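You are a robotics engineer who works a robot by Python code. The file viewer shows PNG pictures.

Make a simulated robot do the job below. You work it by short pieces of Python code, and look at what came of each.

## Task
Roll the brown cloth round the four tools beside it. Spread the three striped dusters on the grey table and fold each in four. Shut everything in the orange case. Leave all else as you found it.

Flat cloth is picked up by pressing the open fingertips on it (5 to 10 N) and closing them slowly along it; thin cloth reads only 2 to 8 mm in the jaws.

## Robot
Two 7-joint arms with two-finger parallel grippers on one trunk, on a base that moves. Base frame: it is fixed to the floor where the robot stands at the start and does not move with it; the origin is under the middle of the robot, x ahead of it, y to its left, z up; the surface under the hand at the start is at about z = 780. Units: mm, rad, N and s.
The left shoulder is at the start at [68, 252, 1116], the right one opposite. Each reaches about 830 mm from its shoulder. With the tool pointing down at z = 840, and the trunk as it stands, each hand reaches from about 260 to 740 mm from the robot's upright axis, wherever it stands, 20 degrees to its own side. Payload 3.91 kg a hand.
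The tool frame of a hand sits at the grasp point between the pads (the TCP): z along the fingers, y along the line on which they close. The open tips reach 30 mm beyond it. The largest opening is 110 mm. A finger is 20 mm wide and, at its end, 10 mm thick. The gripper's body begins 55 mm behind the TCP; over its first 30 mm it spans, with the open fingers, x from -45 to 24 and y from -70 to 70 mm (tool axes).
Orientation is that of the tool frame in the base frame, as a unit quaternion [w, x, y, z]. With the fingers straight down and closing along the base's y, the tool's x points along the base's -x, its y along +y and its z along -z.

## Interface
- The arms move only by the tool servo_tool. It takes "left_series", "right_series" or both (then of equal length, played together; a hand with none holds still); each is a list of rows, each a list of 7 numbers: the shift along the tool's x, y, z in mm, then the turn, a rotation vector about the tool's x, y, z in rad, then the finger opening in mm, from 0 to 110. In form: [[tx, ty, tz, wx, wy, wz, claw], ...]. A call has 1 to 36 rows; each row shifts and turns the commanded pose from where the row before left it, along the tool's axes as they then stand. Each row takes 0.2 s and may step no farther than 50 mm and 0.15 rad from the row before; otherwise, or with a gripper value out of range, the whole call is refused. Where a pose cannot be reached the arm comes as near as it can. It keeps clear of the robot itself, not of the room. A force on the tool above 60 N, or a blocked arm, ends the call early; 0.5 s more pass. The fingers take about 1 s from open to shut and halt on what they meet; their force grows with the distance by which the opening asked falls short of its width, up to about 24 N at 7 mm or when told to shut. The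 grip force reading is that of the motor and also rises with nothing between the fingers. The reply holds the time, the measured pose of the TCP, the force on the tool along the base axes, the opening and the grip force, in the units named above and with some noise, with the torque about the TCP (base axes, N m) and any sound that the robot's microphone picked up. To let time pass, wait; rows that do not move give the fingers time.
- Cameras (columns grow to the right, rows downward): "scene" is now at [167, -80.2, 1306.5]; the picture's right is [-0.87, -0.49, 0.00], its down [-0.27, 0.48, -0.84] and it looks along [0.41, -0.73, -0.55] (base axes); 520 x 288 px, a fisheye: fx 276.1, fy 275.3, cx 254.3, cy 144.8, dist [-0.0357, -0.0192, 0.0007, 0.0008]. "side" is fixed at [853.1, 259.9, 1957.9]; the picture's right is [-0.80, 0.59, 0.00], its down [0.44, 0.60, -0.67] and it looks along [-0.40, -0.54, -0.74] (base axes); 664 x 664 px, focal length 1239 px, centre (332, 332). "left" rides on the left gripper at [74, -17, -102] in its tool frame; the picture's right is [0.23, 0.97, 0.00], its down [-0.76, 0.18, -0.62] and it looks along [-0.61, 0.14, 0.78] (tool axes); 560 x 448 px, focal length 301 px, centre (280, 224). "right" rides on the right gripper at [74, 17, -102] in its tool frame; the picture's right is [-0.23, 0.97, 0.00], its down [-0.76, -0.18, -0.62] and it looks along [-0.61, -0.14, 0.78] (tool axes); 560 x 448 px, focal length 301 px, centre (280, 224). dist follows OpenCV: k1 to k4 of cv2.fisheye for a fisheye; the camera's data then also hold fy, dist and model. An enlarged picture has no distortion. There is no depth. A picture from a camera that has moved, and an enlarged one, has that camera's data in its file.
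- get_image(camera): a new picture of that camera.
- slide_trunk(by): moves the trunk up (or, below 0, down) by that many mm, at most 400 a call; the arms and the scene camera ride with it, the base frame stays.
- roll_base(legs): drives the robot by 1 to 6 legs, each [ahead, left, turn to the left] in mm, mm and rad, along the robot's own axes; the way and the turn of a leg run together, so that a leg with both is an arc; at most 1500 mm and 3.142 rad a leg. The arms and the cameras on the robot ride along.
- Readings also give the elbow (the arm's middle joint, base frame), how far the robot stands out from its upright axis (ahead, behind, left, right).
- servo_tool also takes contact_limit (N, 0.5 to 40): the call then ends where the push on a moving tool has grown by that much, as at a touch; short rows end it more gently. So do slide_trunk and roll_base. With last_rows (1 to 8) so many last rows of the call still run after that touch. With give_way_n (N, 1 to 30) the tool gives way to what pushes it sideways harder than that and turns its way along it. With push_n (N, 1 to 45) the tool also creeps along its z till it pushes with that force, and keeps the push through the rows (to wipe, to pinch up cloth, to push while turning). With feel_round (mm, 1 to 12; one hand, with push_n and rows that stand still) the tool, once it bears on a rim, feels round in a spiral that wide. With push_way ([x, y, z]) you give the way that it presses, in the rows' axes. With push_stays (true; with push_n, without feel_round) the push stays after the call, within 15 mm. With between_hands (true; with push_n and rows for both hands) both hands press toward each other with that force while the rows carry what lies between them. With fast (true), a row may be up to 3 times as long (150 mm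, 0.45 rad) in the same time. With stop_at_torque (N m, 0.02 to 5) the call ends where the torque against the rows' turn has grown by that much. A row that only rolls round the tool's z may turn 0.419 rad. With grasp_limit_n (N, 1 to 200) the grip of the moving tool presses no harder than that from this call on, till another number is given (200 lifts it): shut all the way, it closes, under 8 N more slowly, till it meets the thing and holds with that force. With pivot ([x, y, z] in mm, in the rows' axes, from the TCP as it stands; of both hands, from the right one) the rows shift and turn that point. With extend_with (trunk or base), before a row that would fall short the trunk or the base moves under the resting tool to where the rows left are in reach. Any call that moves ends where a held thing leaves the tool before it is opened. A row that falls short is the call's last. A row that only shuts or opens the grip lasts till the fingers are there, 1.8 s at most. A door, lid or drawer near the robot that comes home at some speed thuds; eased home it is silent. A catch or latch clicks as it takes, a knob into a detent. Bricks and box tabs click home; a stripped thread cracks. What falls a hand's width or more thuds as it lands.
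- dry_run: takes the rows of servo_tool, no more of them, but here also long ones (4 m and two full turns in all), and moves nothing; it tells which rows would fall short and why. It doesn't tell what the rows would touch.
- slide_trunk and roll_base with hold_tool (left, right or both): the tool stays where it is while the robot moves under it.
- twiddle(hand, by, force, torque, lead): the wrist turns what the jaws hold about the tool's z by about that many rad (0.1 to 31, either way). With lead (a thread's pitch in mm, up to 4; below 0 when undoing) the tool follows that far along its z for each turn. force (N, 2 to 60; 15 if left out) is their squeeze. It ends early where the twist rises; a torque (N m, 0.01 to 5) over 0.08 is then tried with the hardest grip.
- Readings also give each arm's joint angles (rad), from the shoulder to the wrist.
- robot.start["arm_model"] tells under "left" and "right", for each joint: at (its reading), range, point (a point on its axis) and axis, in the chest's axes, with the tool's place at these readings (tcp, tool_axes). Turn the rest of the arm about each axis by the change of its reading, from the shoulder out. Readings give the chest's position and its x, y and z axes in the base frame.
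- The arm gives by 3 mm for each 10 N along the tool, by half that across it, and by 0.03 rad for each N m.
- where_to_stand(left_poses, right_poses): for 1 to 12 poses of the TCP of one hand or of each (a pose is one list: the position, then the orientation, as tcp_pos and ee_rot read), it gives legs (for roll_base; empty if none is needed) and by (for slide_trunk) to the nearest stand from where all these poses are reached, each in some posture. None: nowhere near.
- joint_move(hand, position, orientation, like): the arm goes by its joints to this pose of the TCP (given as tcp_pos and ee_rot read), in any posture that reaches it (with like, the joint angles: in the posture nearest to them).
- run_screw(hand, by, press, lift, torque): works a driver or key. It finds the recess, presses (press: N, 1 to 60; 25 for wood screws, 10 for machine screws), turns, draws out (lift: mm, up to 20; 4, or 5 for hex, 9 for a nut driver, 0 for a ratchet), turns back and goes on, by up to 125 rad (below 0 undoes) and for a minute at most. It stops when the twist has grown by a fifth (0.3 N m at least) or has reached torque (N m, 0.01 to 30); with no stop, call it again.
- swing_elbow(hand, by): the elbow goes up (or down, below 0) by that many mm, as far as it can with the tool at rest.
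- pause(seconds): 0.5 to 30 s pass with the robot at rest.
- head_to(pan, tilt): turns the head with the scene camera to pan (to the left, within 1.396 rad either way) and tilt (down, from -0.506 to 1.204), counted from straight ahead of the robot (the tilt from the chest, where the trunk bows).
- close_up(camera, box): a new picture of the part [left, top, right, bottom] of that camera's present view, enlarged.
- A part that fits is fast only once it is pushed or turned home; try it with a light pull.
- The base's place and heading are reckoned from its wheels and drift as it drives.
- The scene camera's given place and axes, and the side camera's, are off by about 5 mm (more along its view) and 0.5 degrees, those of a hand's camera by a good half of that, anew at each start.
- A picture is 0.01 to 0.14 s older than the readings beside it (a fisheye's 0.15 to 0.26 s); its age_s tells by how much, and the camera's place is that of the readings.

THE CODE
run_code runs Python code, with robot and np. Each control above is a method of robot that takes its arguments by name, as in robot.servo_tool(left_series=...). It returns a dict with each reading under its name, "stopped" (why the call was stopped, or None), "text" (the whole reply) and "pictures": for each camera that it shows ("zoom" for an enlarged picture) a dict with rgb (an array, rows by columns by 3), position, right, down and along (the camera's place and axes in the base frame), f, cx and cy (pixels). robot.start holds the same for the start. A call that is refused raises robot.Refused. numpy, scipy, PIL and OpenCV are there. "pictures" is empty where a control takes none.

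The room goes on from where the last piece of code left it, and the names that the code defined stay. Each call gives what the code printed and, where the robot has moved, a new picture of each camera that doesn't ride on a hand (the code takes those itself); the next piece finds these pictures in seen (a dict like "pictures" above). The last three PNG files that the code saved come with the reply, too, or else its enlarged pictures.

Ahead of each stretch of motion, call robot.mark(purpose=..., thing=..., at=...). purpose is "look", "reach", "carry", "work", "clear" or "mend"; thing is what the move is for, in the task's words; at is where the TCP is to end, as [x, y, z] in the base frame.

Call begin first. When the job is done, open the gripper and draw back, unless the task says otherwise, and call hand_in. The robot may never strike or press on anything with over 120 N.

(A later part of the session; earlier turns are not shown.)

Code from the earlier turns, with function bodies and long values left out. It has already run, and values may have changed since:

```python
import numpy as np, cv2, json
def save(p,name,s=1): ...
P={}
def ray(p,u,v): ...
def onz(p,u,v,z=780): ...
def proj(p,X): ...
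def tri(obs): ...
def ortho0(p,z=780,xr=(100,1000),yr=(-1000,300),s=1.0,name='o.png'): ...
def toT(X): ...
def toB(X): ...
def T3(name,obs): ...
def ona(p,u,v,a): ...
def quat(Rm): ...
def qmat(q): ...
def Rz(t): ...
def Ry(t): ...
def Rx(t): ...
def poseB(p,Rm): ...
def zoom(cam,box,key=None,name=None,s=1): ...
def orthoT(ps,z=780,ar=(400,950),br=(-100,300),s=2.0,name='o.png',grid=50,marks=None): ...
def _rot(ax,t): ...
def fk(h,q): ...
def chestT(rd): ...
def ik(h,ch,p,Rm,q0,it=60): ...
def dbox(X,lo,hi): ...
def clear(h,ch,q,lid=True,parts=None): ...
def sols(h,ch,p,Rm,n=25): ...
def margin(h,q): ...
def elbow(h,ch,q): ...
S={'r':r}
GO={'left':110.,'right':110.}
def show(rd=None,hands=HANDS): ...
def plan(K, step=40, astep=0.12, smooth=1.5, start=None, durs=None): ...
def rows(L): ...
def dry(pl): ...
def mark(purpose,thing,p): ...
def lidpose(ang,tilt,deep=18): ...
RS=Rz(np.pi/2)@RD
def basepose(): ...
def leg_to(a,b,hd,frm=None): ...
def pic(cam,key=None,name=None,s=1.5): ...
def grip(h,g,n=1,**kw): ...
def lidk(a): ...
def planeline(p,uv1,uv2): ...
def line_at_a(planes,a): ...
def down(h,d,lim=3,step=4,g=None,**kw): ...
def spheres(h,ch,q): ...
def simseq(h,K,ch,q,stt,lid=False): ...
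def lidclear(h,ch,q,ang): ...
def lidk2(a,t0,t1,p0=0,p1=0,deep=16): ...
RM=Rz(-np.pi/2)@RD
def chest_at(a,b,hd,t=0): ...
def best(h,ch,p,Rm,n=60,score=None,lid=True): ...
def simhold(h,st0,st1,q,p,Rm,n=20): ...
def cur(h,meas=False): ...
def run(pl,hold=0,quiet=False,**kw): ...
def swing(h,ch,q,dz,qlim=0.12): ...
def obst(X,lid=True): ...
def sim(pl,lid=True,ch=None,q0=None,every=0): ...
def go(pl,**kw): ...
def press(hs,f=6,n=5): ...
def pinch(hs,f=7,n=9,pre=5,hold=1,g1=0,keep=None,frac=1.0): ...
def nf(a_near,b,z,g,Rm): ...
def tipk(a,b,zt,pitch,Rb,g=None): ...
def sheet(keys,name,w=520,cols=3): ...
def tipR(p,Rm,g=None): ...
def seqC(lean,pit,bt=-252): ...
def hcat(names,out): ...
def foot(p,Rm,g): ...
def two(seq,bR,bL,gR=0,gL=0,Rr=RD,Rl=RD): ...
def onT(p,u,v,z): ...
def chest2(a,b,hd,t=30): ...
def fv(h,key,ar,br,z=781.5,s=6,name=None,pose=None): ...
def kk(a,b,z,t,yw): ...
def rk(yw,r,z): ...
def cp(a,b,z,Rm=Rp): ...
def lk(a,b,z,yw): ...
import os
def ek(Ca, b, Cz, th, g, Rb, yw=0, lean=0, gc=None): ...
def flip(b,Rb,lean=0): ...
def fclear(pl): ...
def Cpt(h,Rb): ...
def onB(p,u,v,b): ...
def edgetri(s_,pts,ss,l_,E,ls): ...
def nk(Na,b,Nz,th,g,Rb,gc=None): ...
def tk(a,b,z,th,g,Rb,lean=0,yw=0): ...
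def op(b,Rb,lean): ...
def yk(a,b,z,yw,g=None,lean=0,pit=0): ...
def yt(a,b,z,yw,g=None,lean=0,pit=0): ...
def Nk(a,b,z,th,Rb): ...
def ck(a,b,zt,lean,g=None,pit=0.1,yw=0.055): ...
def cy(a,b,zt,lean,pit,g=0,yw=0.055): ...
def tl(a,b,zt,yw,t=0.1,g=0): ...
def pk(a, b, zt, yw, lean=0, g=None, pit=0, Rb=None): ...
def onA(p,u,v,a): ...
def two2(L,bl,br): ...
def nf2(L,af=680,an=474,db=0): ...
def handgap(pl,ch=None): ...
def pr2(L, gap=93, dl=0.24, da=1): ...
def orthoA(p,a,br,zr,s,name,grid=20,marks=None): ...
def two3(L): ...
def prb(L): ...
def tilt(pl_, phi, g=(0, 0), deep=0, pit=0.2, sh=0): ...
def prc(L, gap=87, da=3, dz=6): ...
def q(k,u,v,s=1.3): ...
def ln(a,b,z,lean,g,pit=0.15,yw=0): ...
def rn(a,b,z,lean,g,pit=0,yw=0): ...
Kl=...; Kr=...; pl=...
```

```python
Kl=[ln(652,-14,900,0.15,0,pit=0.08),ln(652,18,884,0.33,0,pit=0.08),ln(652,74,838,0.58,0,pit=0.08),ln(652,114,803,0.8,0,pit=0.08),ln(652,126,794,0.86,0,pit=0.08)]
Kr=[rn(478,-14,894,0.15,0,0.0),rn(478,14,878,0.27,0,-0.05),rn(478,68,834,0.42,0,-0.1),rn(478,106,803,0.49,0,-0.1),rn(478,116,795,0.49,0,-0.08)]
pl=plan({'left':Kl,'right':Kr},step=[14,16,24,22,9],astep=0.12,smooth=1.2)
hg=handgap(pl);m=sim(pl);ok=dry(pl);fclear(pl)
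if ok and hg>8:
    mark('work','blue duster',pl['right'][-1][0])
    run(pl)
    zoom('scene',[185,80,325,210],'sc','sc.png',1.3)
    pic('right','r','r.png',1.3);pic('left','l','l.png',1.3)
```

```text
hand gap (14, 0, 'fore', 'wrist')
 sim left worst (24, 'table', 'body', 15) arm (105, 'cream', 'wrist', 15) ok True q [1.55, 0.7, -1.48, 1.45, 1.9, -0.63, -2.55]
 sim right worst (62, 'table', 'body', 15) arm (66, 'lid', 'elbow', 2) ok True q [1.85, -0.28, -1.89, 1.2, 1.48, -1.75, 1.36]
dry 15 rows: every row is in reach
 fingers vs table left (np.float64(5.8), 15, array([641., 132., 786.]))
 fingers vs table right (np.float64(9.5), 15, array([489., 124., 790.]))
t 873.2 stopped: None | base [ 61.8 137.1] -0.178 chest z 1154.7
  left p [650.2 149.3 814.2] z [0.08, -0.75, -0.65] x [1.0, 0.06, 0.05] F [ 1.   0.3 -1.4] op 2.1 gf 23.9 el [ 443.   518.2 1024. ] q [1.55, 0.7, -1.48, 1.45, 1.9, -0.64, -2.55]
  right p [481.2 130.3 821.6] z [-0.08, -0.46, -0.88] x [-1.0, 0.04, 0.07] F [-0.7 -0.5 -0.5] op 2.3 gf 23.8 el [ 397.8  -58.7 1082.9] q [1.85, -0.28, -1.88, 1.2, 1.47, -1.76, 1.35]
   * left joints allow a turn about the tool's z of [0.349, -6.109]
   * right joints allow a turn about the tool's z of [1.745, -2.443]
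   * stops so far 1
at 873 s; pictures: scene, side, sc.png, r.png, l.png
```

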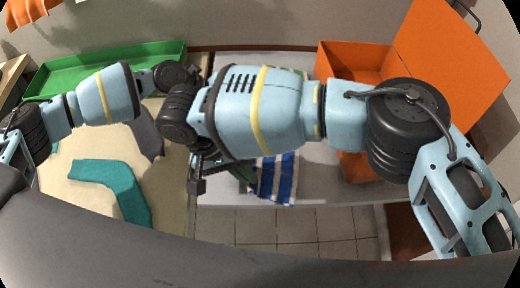

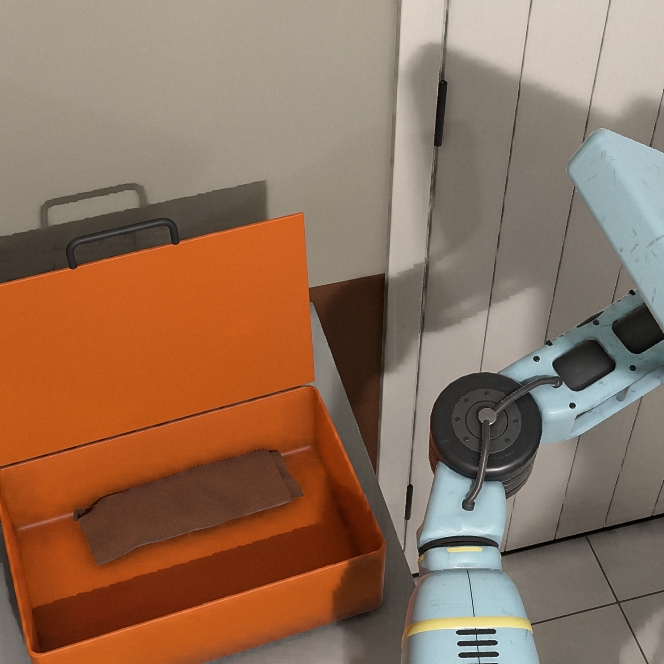

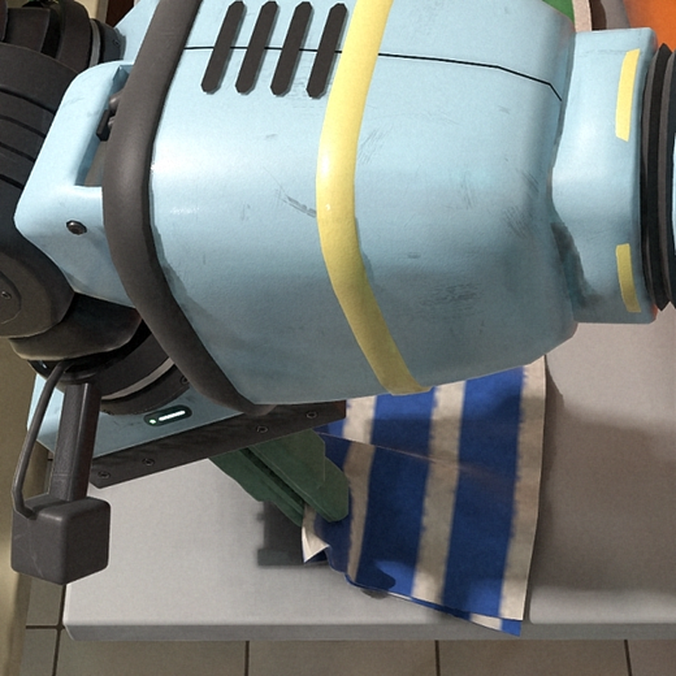

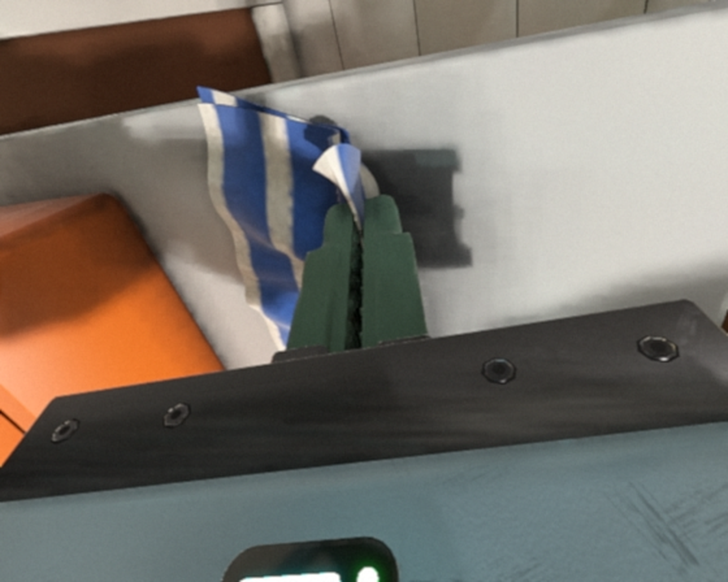

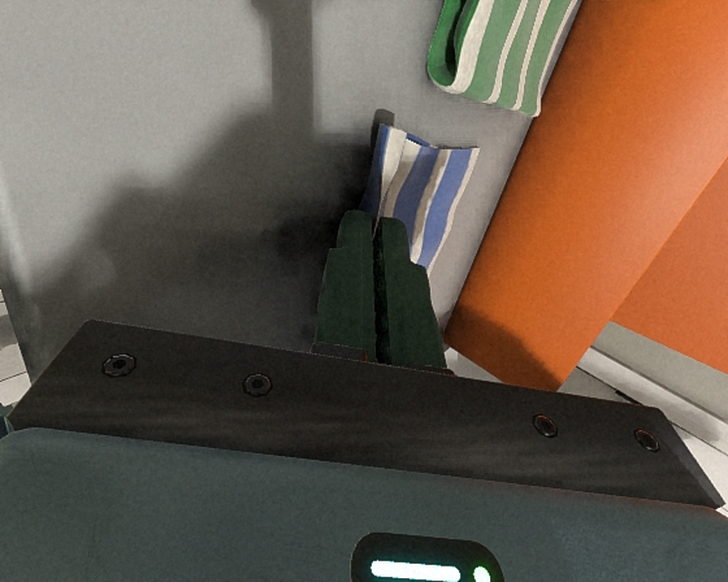

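```python
Kl=[ln(652,126,799,0.86,13,pit=0.08),ln(652,143,802,0.85,13,pit=0.08),ln(652,153,810,0.75,14,pit=0.08),ln(652,157,828,0.55,24,pit=0.05),pk(632,165,838,-0.8,0.25,40,0.1,Rb=RM),pk(562,118,812,0,0.3,44,Rb=RM)]
Kr=[rn(478,117,797,0.49,14,-0.08),rn(478,133,798,0.42,14,-0.04),rn(478,146,804,0.32,14,0),rn(478,146,828,0.22,24,0),pk(520,55,838,-0.8,0.03,36,Rb=RS),pk(562,22,807,0,0.06,40,Rb=RS)]
pl=plan({'left':Kl,'right':Kr},step=[4,8,10,16,30,30],durs=[3,0,0,0,0,0],astep=0.14,smooth=1.0)
hg=handgap(pl);m=sim(pl);ok=dry(pl);fclear(pl)
if ok and hg>8:
    mark('clear','blue duster',pl['right'][-1][0])
    run(pl)
    zoom('scene',[185,80,325,210],'sc','sc.png',1.3)
    pic('right','r','r.png',1.3);pic('left','l','l.png',1.3)
```

```text
hand gap (15, 21, 'body', 'body')
 sim left worst (25, 'table', 'body', 0) arm (106, 'cream', 'wrist', 0) ok True q [1.95, 0.55, -1.85, 1.75, 1.51, -0.98, -0.19]
 sim right worst (37, 'caseL', 'cam', 21) arm (84, 'lid', 'elbow', 16) ok True q [1.91, 0.19, -1.78, 1.42, 1.46, -1.38, -0.49]
dry 21 rows: every row is in reach
 fingers vs table left (np.float64(6.0), 3, array([641., 135., 786.]))
 fingers vs table right (np.float64(8.5), 3, array([489., 130., 788.]))
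t 878.0 stopped: None | base [ 61.8 137.1] -0.178 chest z 1155.4
  left p [561.5 125.6 840. ] z [-0.0, -0.3, -0.96] x [0.0, 0.96, -0.3] F [-0.4 -0.1 -1. ] op 43.0 gf 0.0 el [ 486.5  464.9 1119. ] q [1.96, 0.54, -1.87, 1.75, 1.51, -0.96, -0.18]
  right p [561.5  23.6 837.7] z [-0.0, -0.06, -1.0] x [0.0, -1.0, 0.06] F [-0.4  0.  -0.6] op 39.1 gf 0.1 el [ 394.2 -212.8 1104. ] q [1.91, 0.18, -1.78, 1.42, 1.47, -1.38, -0.49]
   * left joints allow a turn about the tool's z of [2.793, -2.443]
   * right joints allow a turn about the tool's z of [3.491, -2.443]
   * stops so far 1
at 878 s; pictures: scene, side, sc.png, r.png, l.png
```

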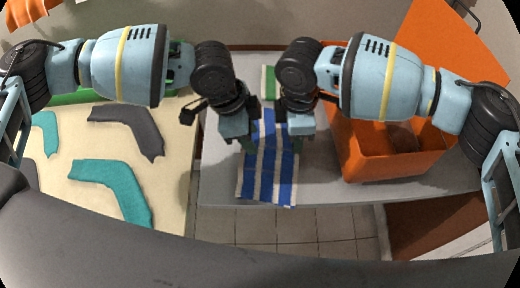

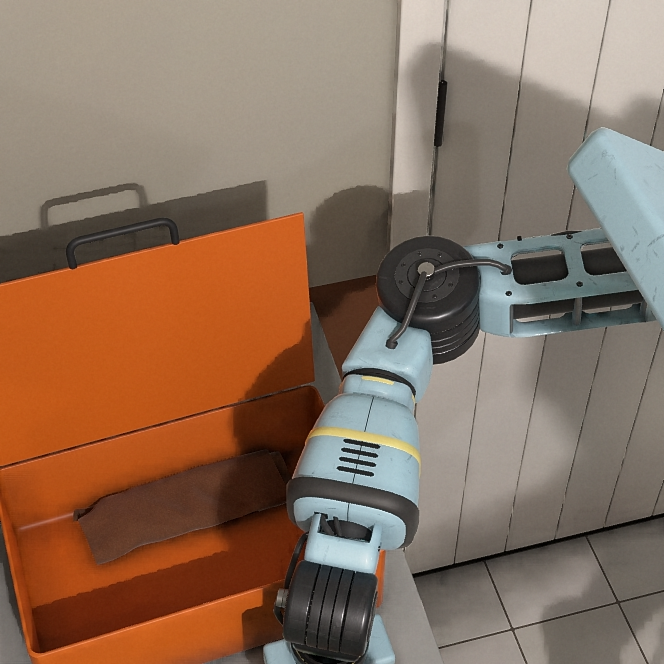

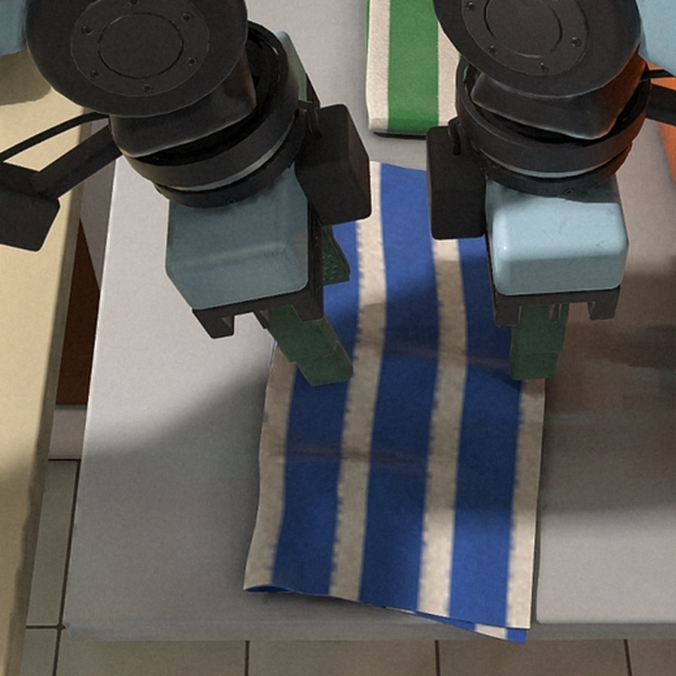

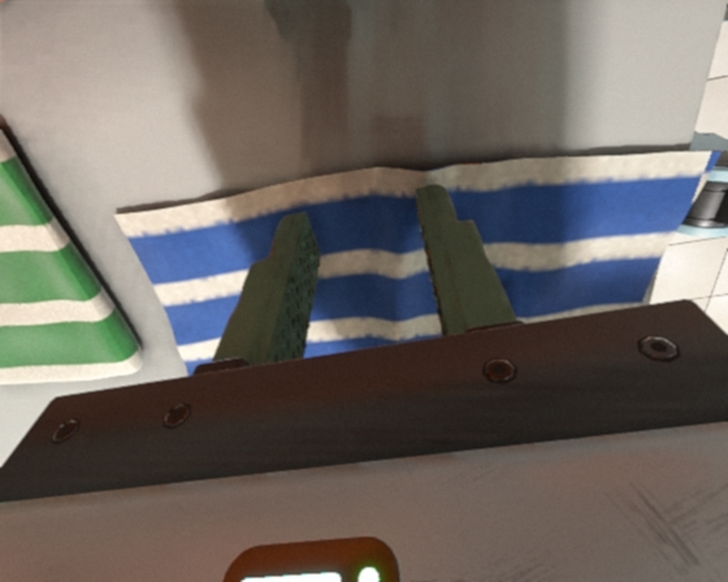

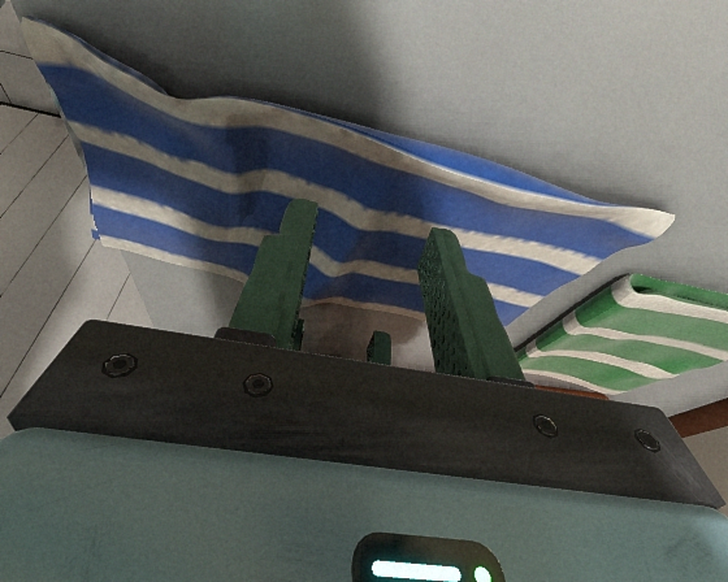

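```python
fv('right','r',(410,720),(-20,160),z=783,s=3,name='o1.png')
fv('left','l',(410,720),(-20,160),z=783,s=3,name='o2.png')
orthoT(P['sc'],z=783,ar=(410,720),br=(-20,160),s=3,name='o3.png',grid=10)
hcat(['o1.png','o2.png','o3.png'],'o.png')
for f in ('o1.png','o2.png','o3.png'): os.remove(f)
zoom('left',[130,50,530,200],'zl','zl.png',2)
zoom('right',[200,90,420,200],'zr','zr.png',1.6)
```

```text
at 878 s; pictures: o.png, zl.png, zr.png
```

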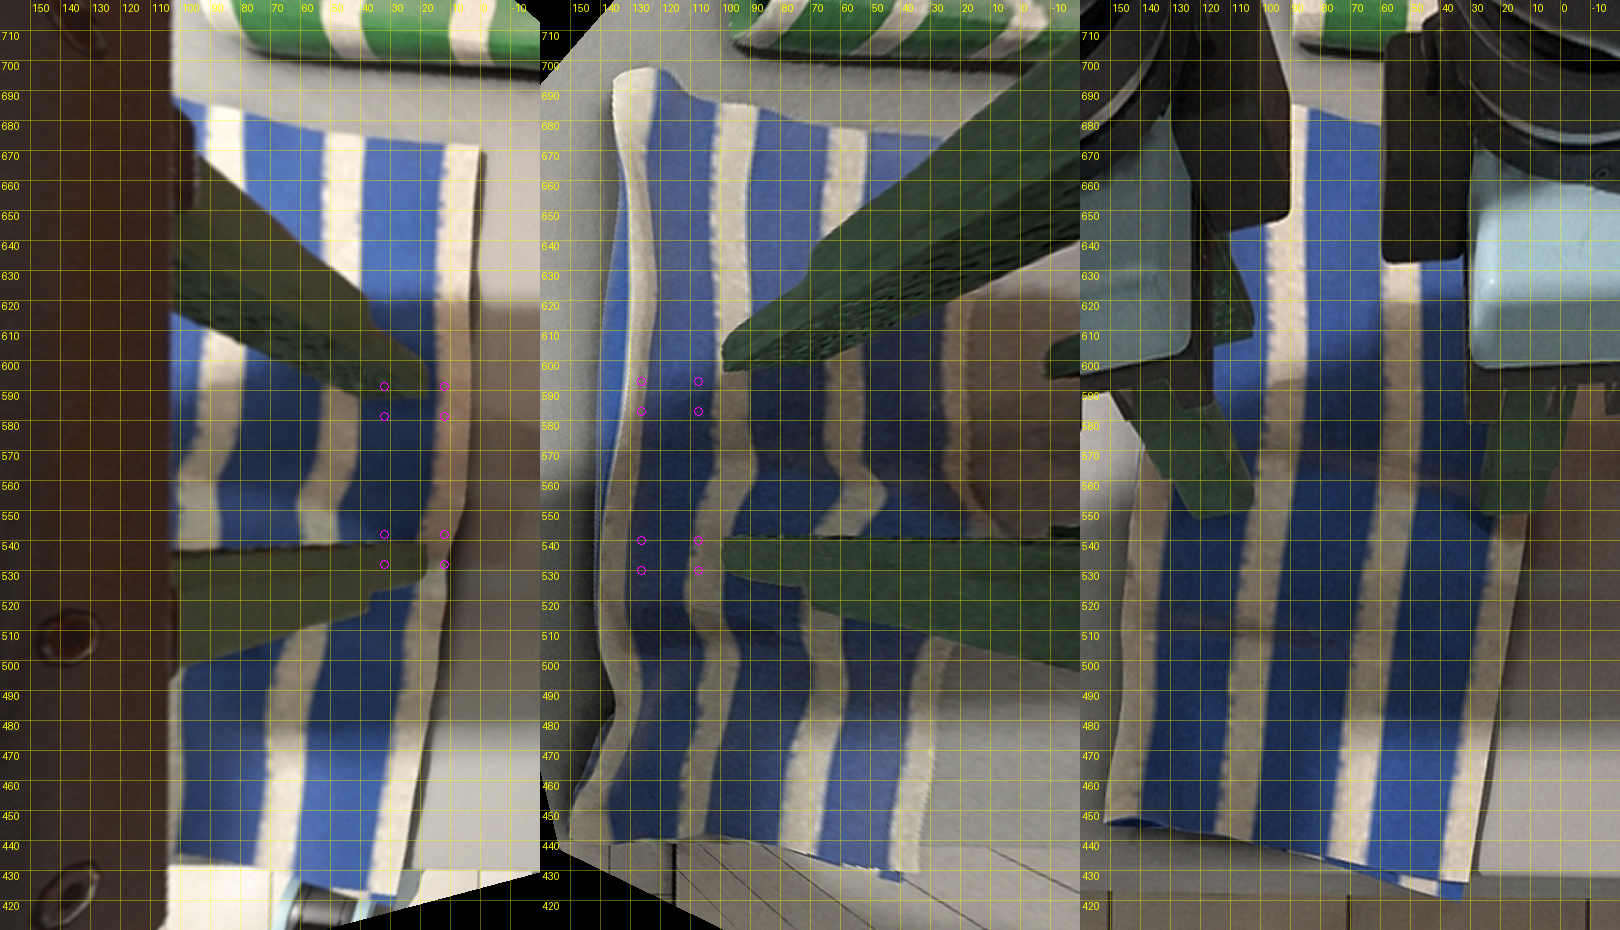

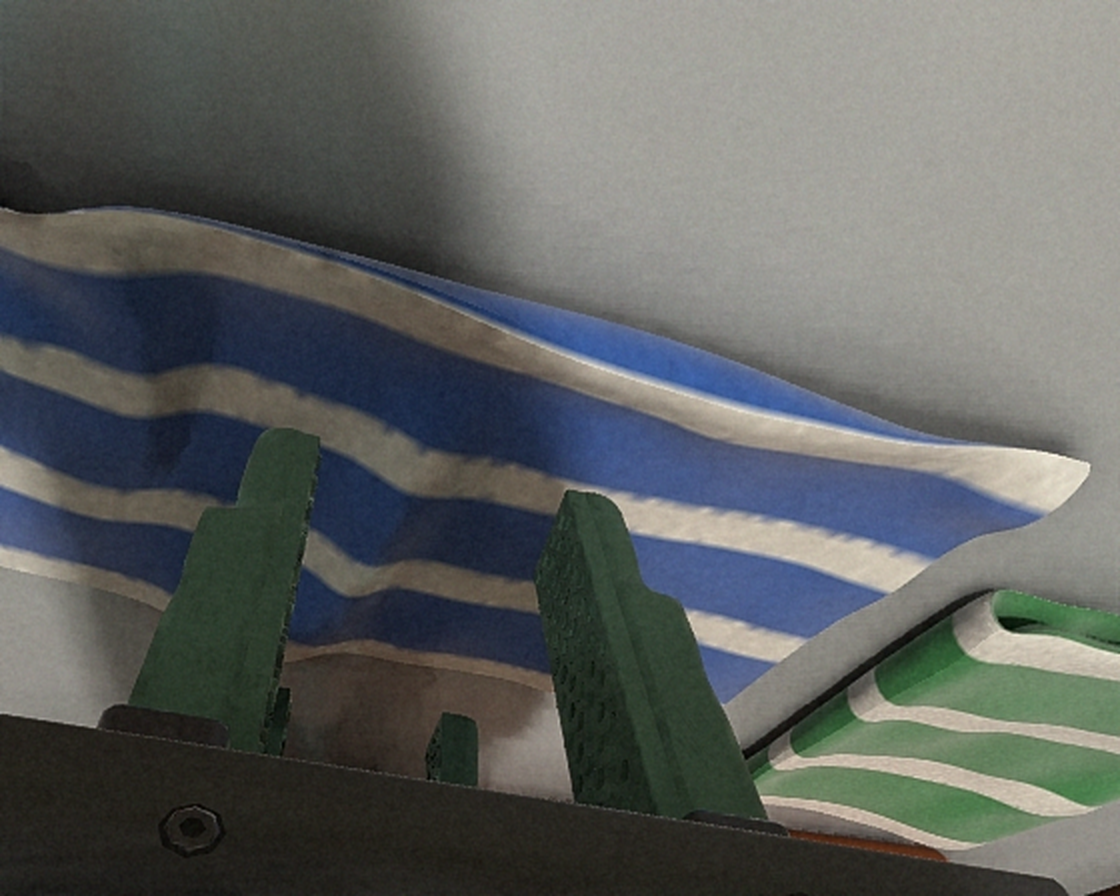

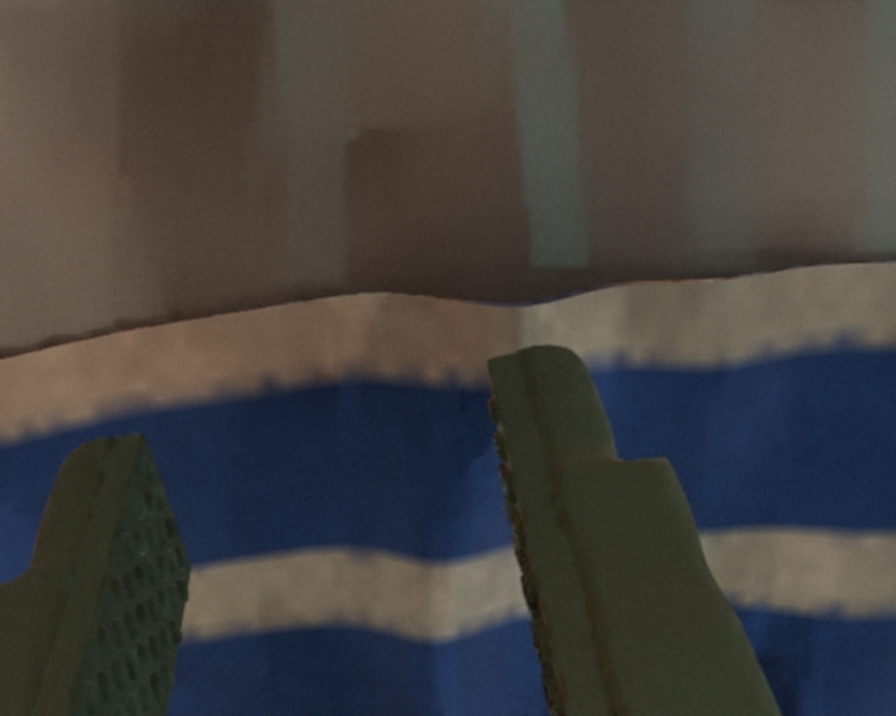

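```python
K={'left':[pk(565,131,786.5,-0.12,0.16,48,Rb=RM)],'right':[pk(550,27,785,-0.12,0.02,47,Rb=RS)]}
pl=plan(K,step=9,smooth=1.0)
hg=handgap(pl);m=sim(pl);ok=dry(pl)
if ok and hg>8 and m>0:
    mark('reach','blue duster',pl['right'][-1][0])
    run(pl,quiet=True)
    mark('work','blue duster',pl['right'][-1][0])
    pinch(['left','right'],f=7,n=9,pre=2,hold=3)
    zoom('scene',[185,80,325,210],'sc','sc.png',1.3)
    zoom('right',[180,70,380,230],'zr','zr.png',1.3);zoom('left',[190,80,390,240],'zl','zl.png',1.3)
```

```text
hand gap (10, 4, 'body', 'body')
 sim left worst (87, 'table', 'body', 4) arm (172, 'table', 'wrist', 4) ok True q [1.96, 0.47, -1.92, 1.66, 1.52, -1.05, -0.31]
 sim right worst (19, 'caseL', 'cam', 4) arm (69, 'caseL', 'fore', 4) ok True q [1.87, 0.21, -1.79, 1.45, 1.44, -1.33, -0.35]
dry 4 rows: every row is in reach
t 884.1 stopped: None | base [ 61.8 137.1] -0.178 chest z 1155.3
  left p [565.8 133.8 810.4] z [-0.01, -0.16, -0.99] x [0.11, 0.98, -0.17] F [-0.8 -0.3  7.2] op 7.8 gf 23.0 el [ 491.9  442.6 1110.1] q [1.93, 0.47, -1.9, 1.66, 1.5, -1.05, -0.3]
  right p [550.8  28.7 810.9] z [0.0, -0.02, -1.0] x [-0.12, -0.99, 0.02] F [-1.1  0.7  7.3] op 9.0 gf 22.8 el [ 389.3 -216.8 1084. ] q [1.85, 0.2, -1.78, 1.44, 1.42, -1.33, -0.35]
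   * left_mean force [-0.41, 0.08, 6.16]
   * right_mean force [-0.73, 0.49, 6.36]
   * left joints allow a turn about the tool's z of [2.618, -2.443]
   * right joints allow a turn about the tool's z of [3.84, -2.618]
   * stops so far 1
at 884 s; pictures: scene, side, sc.png, zr.png, zl.png
```

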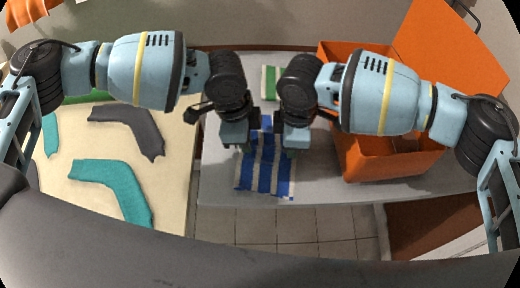

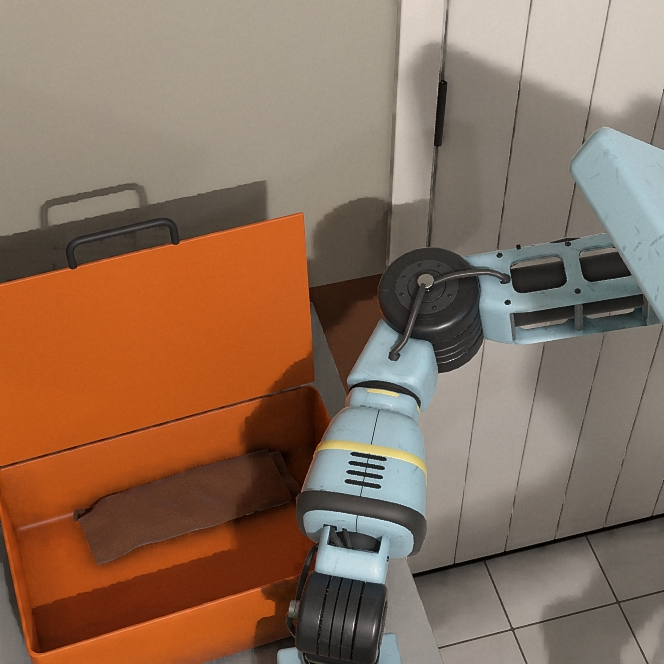

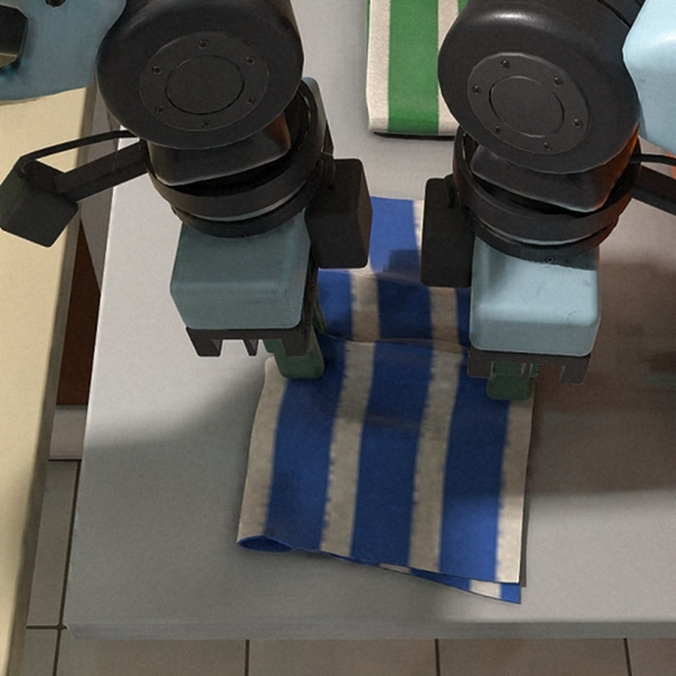

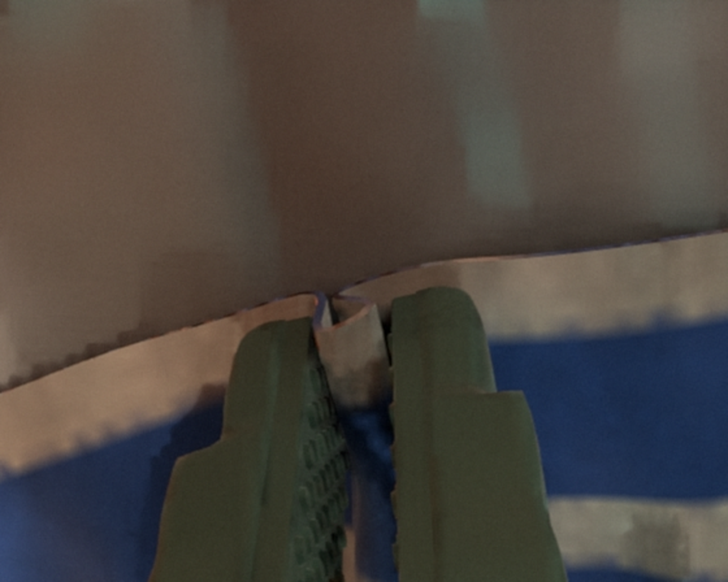

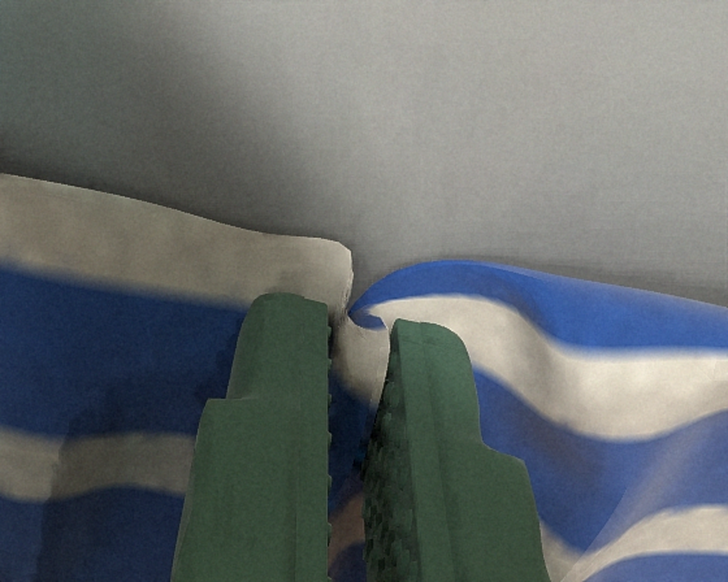

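```python
def pq(c,yw,pit,ln_,g=0,gap=104.0,dl=0.16):
    # c: midpoint of the two hands' tips; rigid pair
    Rm=Rz(yw)@Ry(-pit);c=np.array(c,float);d=Rz(yw)@np.array([1.2,gap/2,0])
    return tipR(c+d,Rm@Rx(-(ln_+dl))@RM,g),tipR(c-d,Rm@Rx(-ln_)@RS,g)
def pK(L,**kw):
    ks=[pq(*k,**kw) for k in L];return {'left':[k[0] for k in ks],'right':[k[1] for k in ks]}
pl=plan(pK([((558,79,790),-0.12,0,0.02),((559,82,850),-0.08,0.05,0.02),((566,90,912),-0.02,0.2,0.0)],gap=102),step=[4,20,26],smooth=1.0)
hg=handgap(pl);m=sim(pl);ok=dry(pl)
if ok and hg>5 and m>0:
    mark('work','blue duster',pl['right'][-1][0])
    run(pl,hold=1)
    zoom('scene',[185,70,325,200],'sc','sc.png',1.3)
    zoom('right',[180,40,420,230],'zr','zr.png',1.3);zoom('left',[150,0,430,240],'zl','zl.png',1.3)
```

```text
hand gap (7, 0, 'body', 'body')
 sim left worst (79, 'table', 'body', 0) arm (164, 'table', 'wrist', 0) ok True q [2.19, 0.57, -1.84, 1.94, 1.44, -1.18, -0.02]
 sim right worst (15, 'caseL', 'cam', 0) arm (63, 'caseL', 'fore', 0) ok True q [2.07, 0.26, -1.68, 1.67, 1.41, -1.4, -0.3]
dry 10 rows: every row is in reach
t 886.5 stopped: None | base [ 61.8 137.1] -0.178 chest z 1154.7
  left p [562.8 146.6 940.1] z [0.19, -0.16, -0.97] x [0.05, 0.99, -0.15] F [-0.1 -0.3 -0.2] op 3.0 gf 24.2 el [ 482.2  476.5 1186.2] q [2.18, 0.58, -1.83, 1.94, 1.44, -1.2, -0.03]
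  right p [557.1  38.8 940.5] z [0.2, -0.01, -0.98] x [-0.02, -1.0, 0.0] F [-0.4  1.  -0.5] op 8.5 gf 21.2 el [ 388.7 -237.7 1157.7] q [2.07, 0.26, -1.68, 1.68, 1.41, -1.41, -0.29]
   * left joints allow a turn about the tool's z of [2.967, -2.443]
   * right joints allow a turn about the tool's z of [3.316, -2.618]
   * stops so far 1
at 887 s; pictures: scene, side, sc.png, zr.png, zl.png
```

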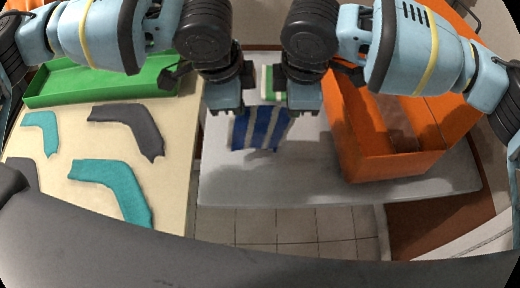

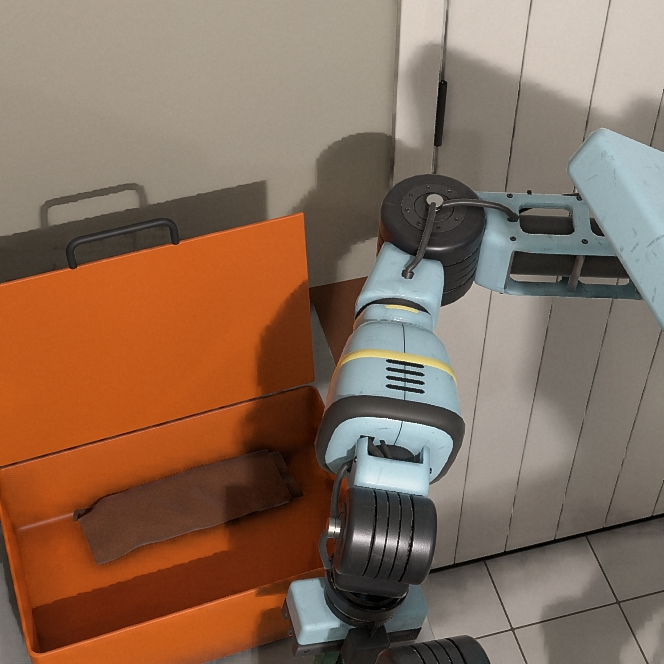

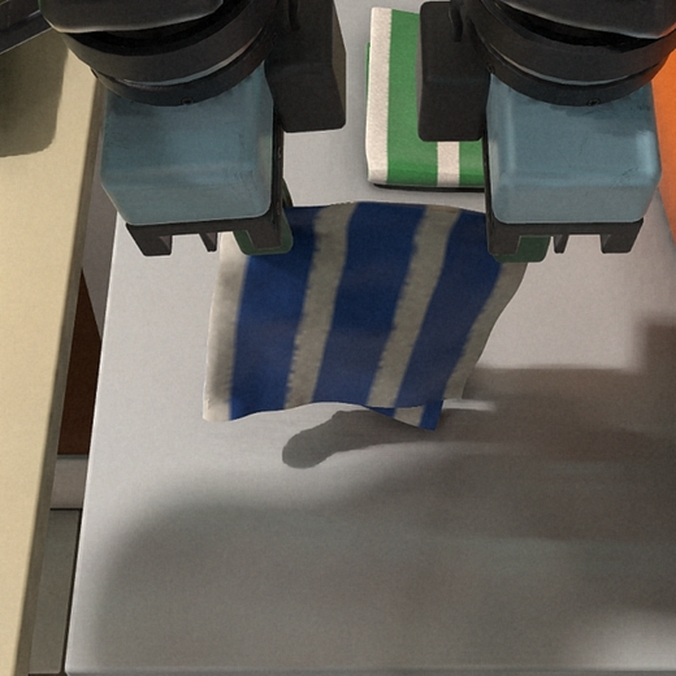

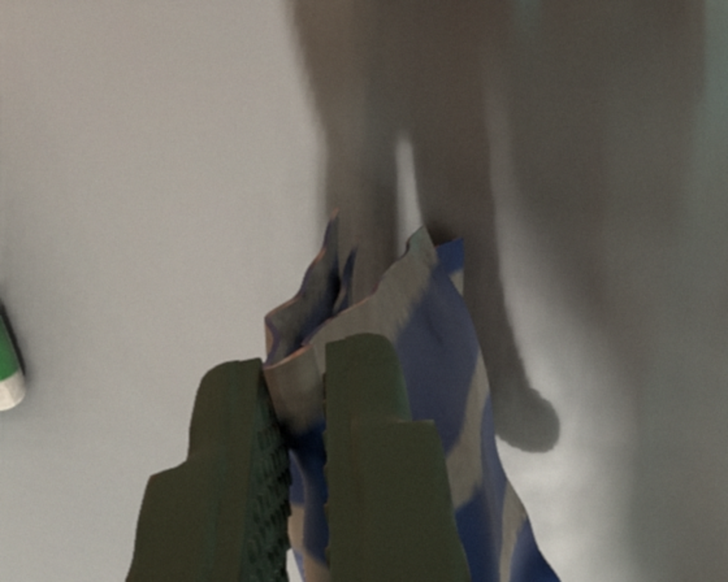

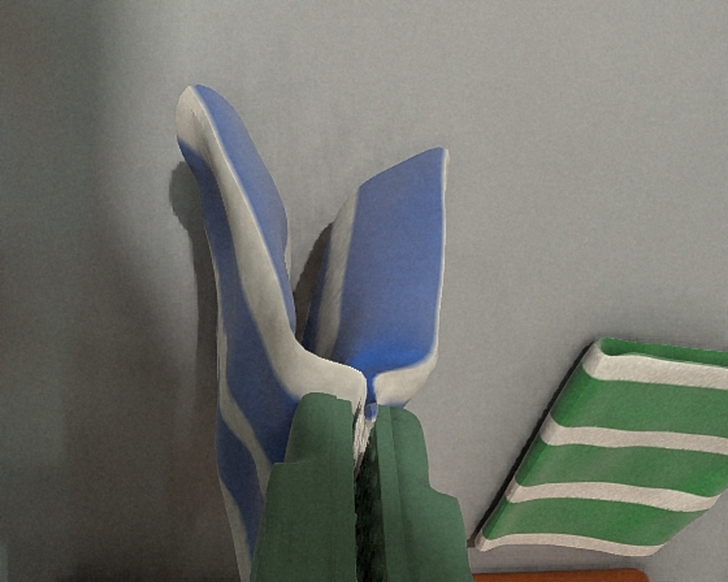

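```python
L=[((700,140,925),0,0.55,-0.1),((800,160,918),0,0.9,-0.2),((846,161,904),0,1.04,-0.22),((844,161,886),0,1.03,-0.22),((822,161,872),0,0.96,-0.2),((775,161,834),0,0.88,-0.15),((736,161,802),0,0.82,-0.1),((720,161,793),0,0.8,-0.08)]
pl=plan(pK(L,gap=102),step=[36,36,26,9,16,22,20,9],smooth=1.2)
hg=handgap(pl);m=sim(pl);ok=dry(pl);fclear(pl)
if ok and hg>5 and m>0:
    mark('work','blue duster',pl['right'][-1][0])
    run(pl)
    zoom('scene',[185,30,325,160],'sc','sc.png',1.3)
    pic('right','r','r.png',1.3);pic('left','l','l.png',1.3)
```

```text
hand gap (9, 21, 'body', 'body')
 sim left worst (30, 'table', 'body', 21) arm (114, 'table', 'wrist', 21) ok True q [1.93, 0.58, -2.06, 1.7, 0.45, -1.0, 0.28]
 sim right worst (30, 'table', 'body', 21) arm (50, 'caseL', 'fore', 21) ok True q [1.74, -0.01, -1.8, 1.17, 0.55, -0.91, -0.13]
dry 21 rows: every row is in reach
 fingers vs table left (np.float64(5.2), 21, array([715., 223., 785.]))
 fingers vs table right (np.float64(5.2), 21, array([712.,  99., 785.]))
t 892.7 stopped: None | base [ 61.8 137.1] -0.178 chest z 1154.2
  left p [699.9 213.8 812.9] z [0.71, -0.08, -0.7] x [0.06, 1.0, -0.05] F [1.  0.5 0.1] op 3.0 gf 23.3 el [ 480.9  480.  1104. ] q [1.93, 0.58, -2.06, 1.7, 0.46, -1.0, 0.28]
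  right p [696.5 108.4 813.5] z [0.71, 0.08, -0.69] x [0.06, -1.0, -0.06] F [-0.4  0.9 -0.5] op 8.3 gf 21.2 el [ 392.9 -147.2 1044.1] q [1.73, -0.01, -1.79, 1.17, 0.55, -0.92, -0.14]
   * left joints allow a turn about the tool's z of [3.665, -4.363]
   * right joints allow a turn about the tool's z of [3.665, -2.094]
   * stops so far 1
at 893 s; pictures: scene, side, sc.png, r.png, l.png
```

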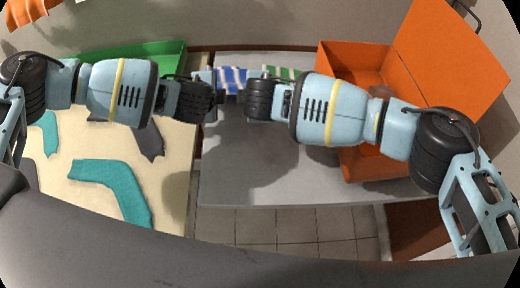

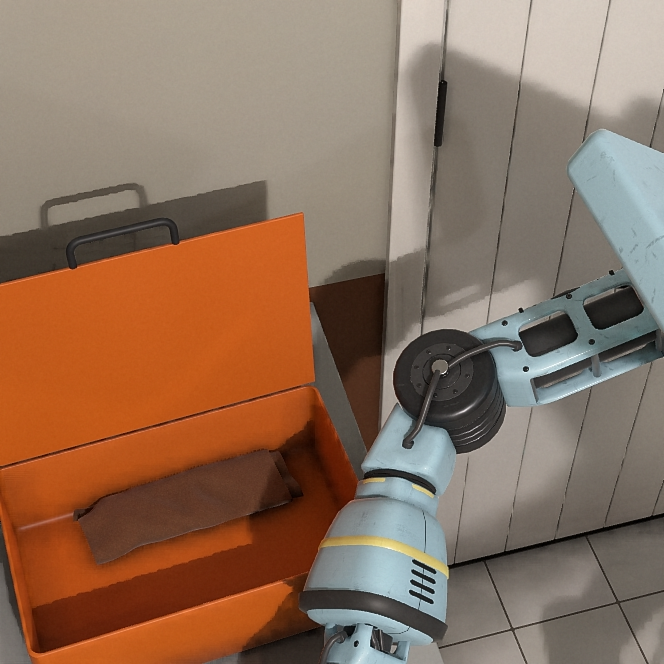

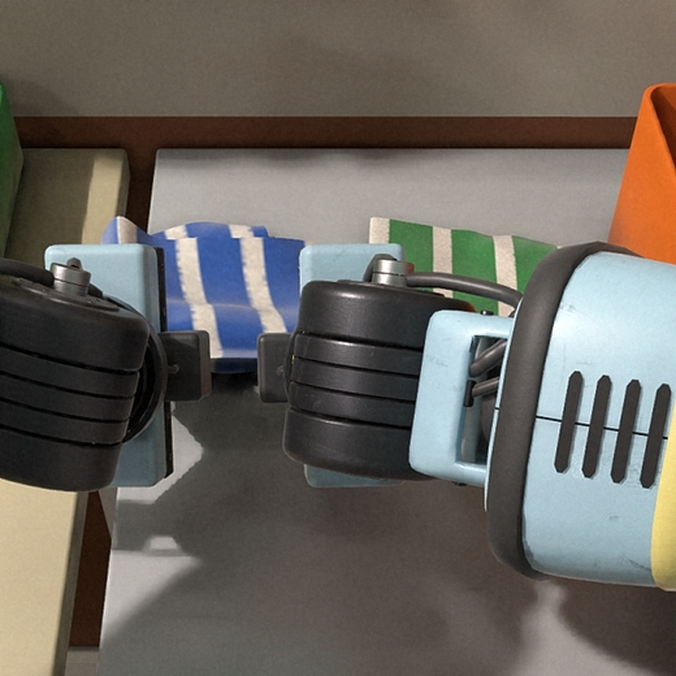

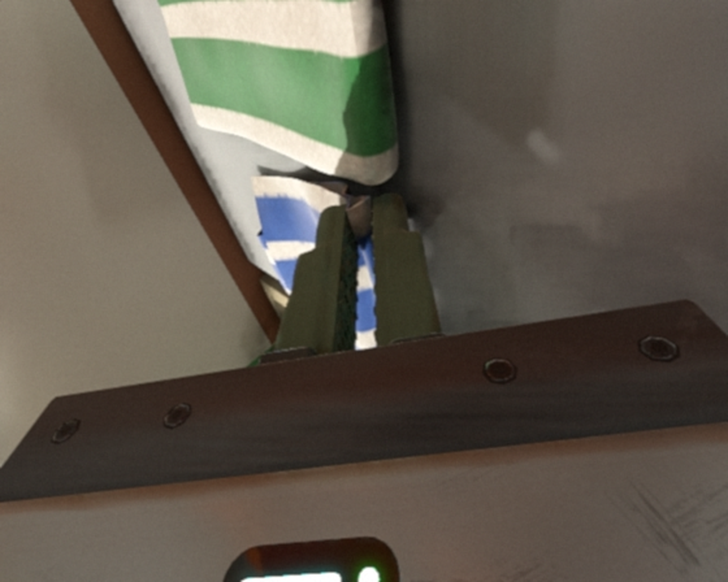

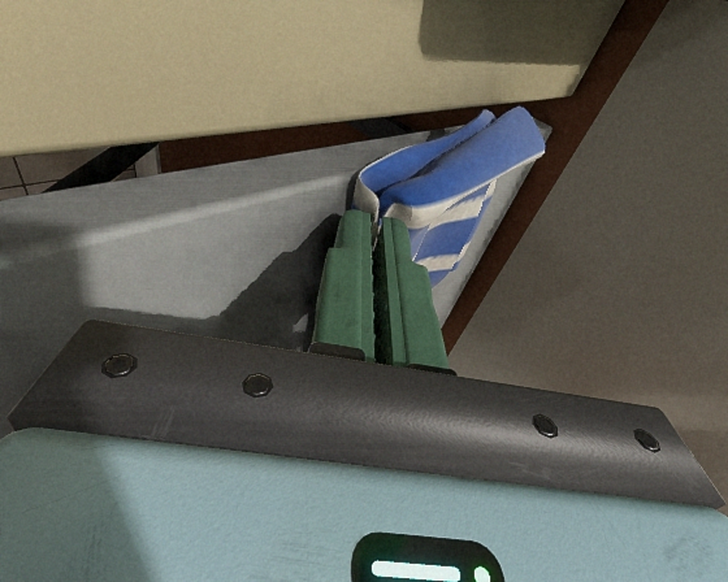

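```python
L=[((719,161,799),0,0.8,-0.08,18),((692,161,806),0,0.8,-0.08,18),((668,161,830),0,0.8,-0.08,22),((590,150,905),0,0.8,-0.08,26)]
K=pK(L,gap=103)
pl=plan(K,step=[4,9,18,30],durs=[3,0,0,0],smooth=1.0)
hg=handgap(pl);m=sim(pl);ok=dry(pl);fclear(pl)
if ok and hg>5 and m>0:
    mark('clear','blue duster',pl['right'][-1][0])
    run(pl)
    zoom('scene',[195,40,315,140],'sc','sc.png',1.5)
    zoom('right',[120,0,360,190],'zr','zr.png',1.4);zoom('left',[250,0,490,190],'zl','zl.png',1.4)
```

```text
hand gap (7, 0, 'body', 'body')
 sim left worst (29, 'table', 'body', 0) arm (113, 'table', 'wrist', 0) ok True q [2.12, 0.67, -1.99, 2.28, 0.58, -1.44, 0.39]
 sim right worst (30, 'table', 'body', 0) arm (49, 'caseL', 'fore', 0) ok True q [1.9, 0.22, -1.72, 1.91, 0.59, -1.38, 0.06]
dry 13 rows: every row is in reach
 fingers vs table left (np.float64(4.3), 0, array([715., 223., 784.]))
 fingers vs table right (np.float64(4.8), 3, array([706.,  99., 785.]))
t 895.9 stopped: None | base [ 61.8 137.1] -0.178 chest z 1156.1
  left p [569.6 205.1 925.7] z [0.72, -0.08, -0.69] x [0.06, 1.0, -0.05] F [ 1.2  1.2 -0.2] op 24.8 gf 0.1 el [ 472.1  508.9 1160.1] q [2.11, 0.68, -2.0, 2.28, 0.57, -1.44, 0.4]
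  right p [568.5  95.6 925.6] z [0.71, 0.08, -0.7] x [0.05, -1.0, -0.06] F [-0.4  0.1 -0.2] op 24.2 gf 0.1 el [ 391.1 -221.7 1103. ] q [1.9, 0.22, -1.73, 1.9, 0.59, -1.37, 0.07]
   * left joints allow a turn about the tool's z of [3.84, -4.363]
   * right joints allow a turn about the tool's z of [4.014, -2.793]
   * stops so far 1
at 896 s; pictures: scene, side, sc.png, zr.png, zl.png
```

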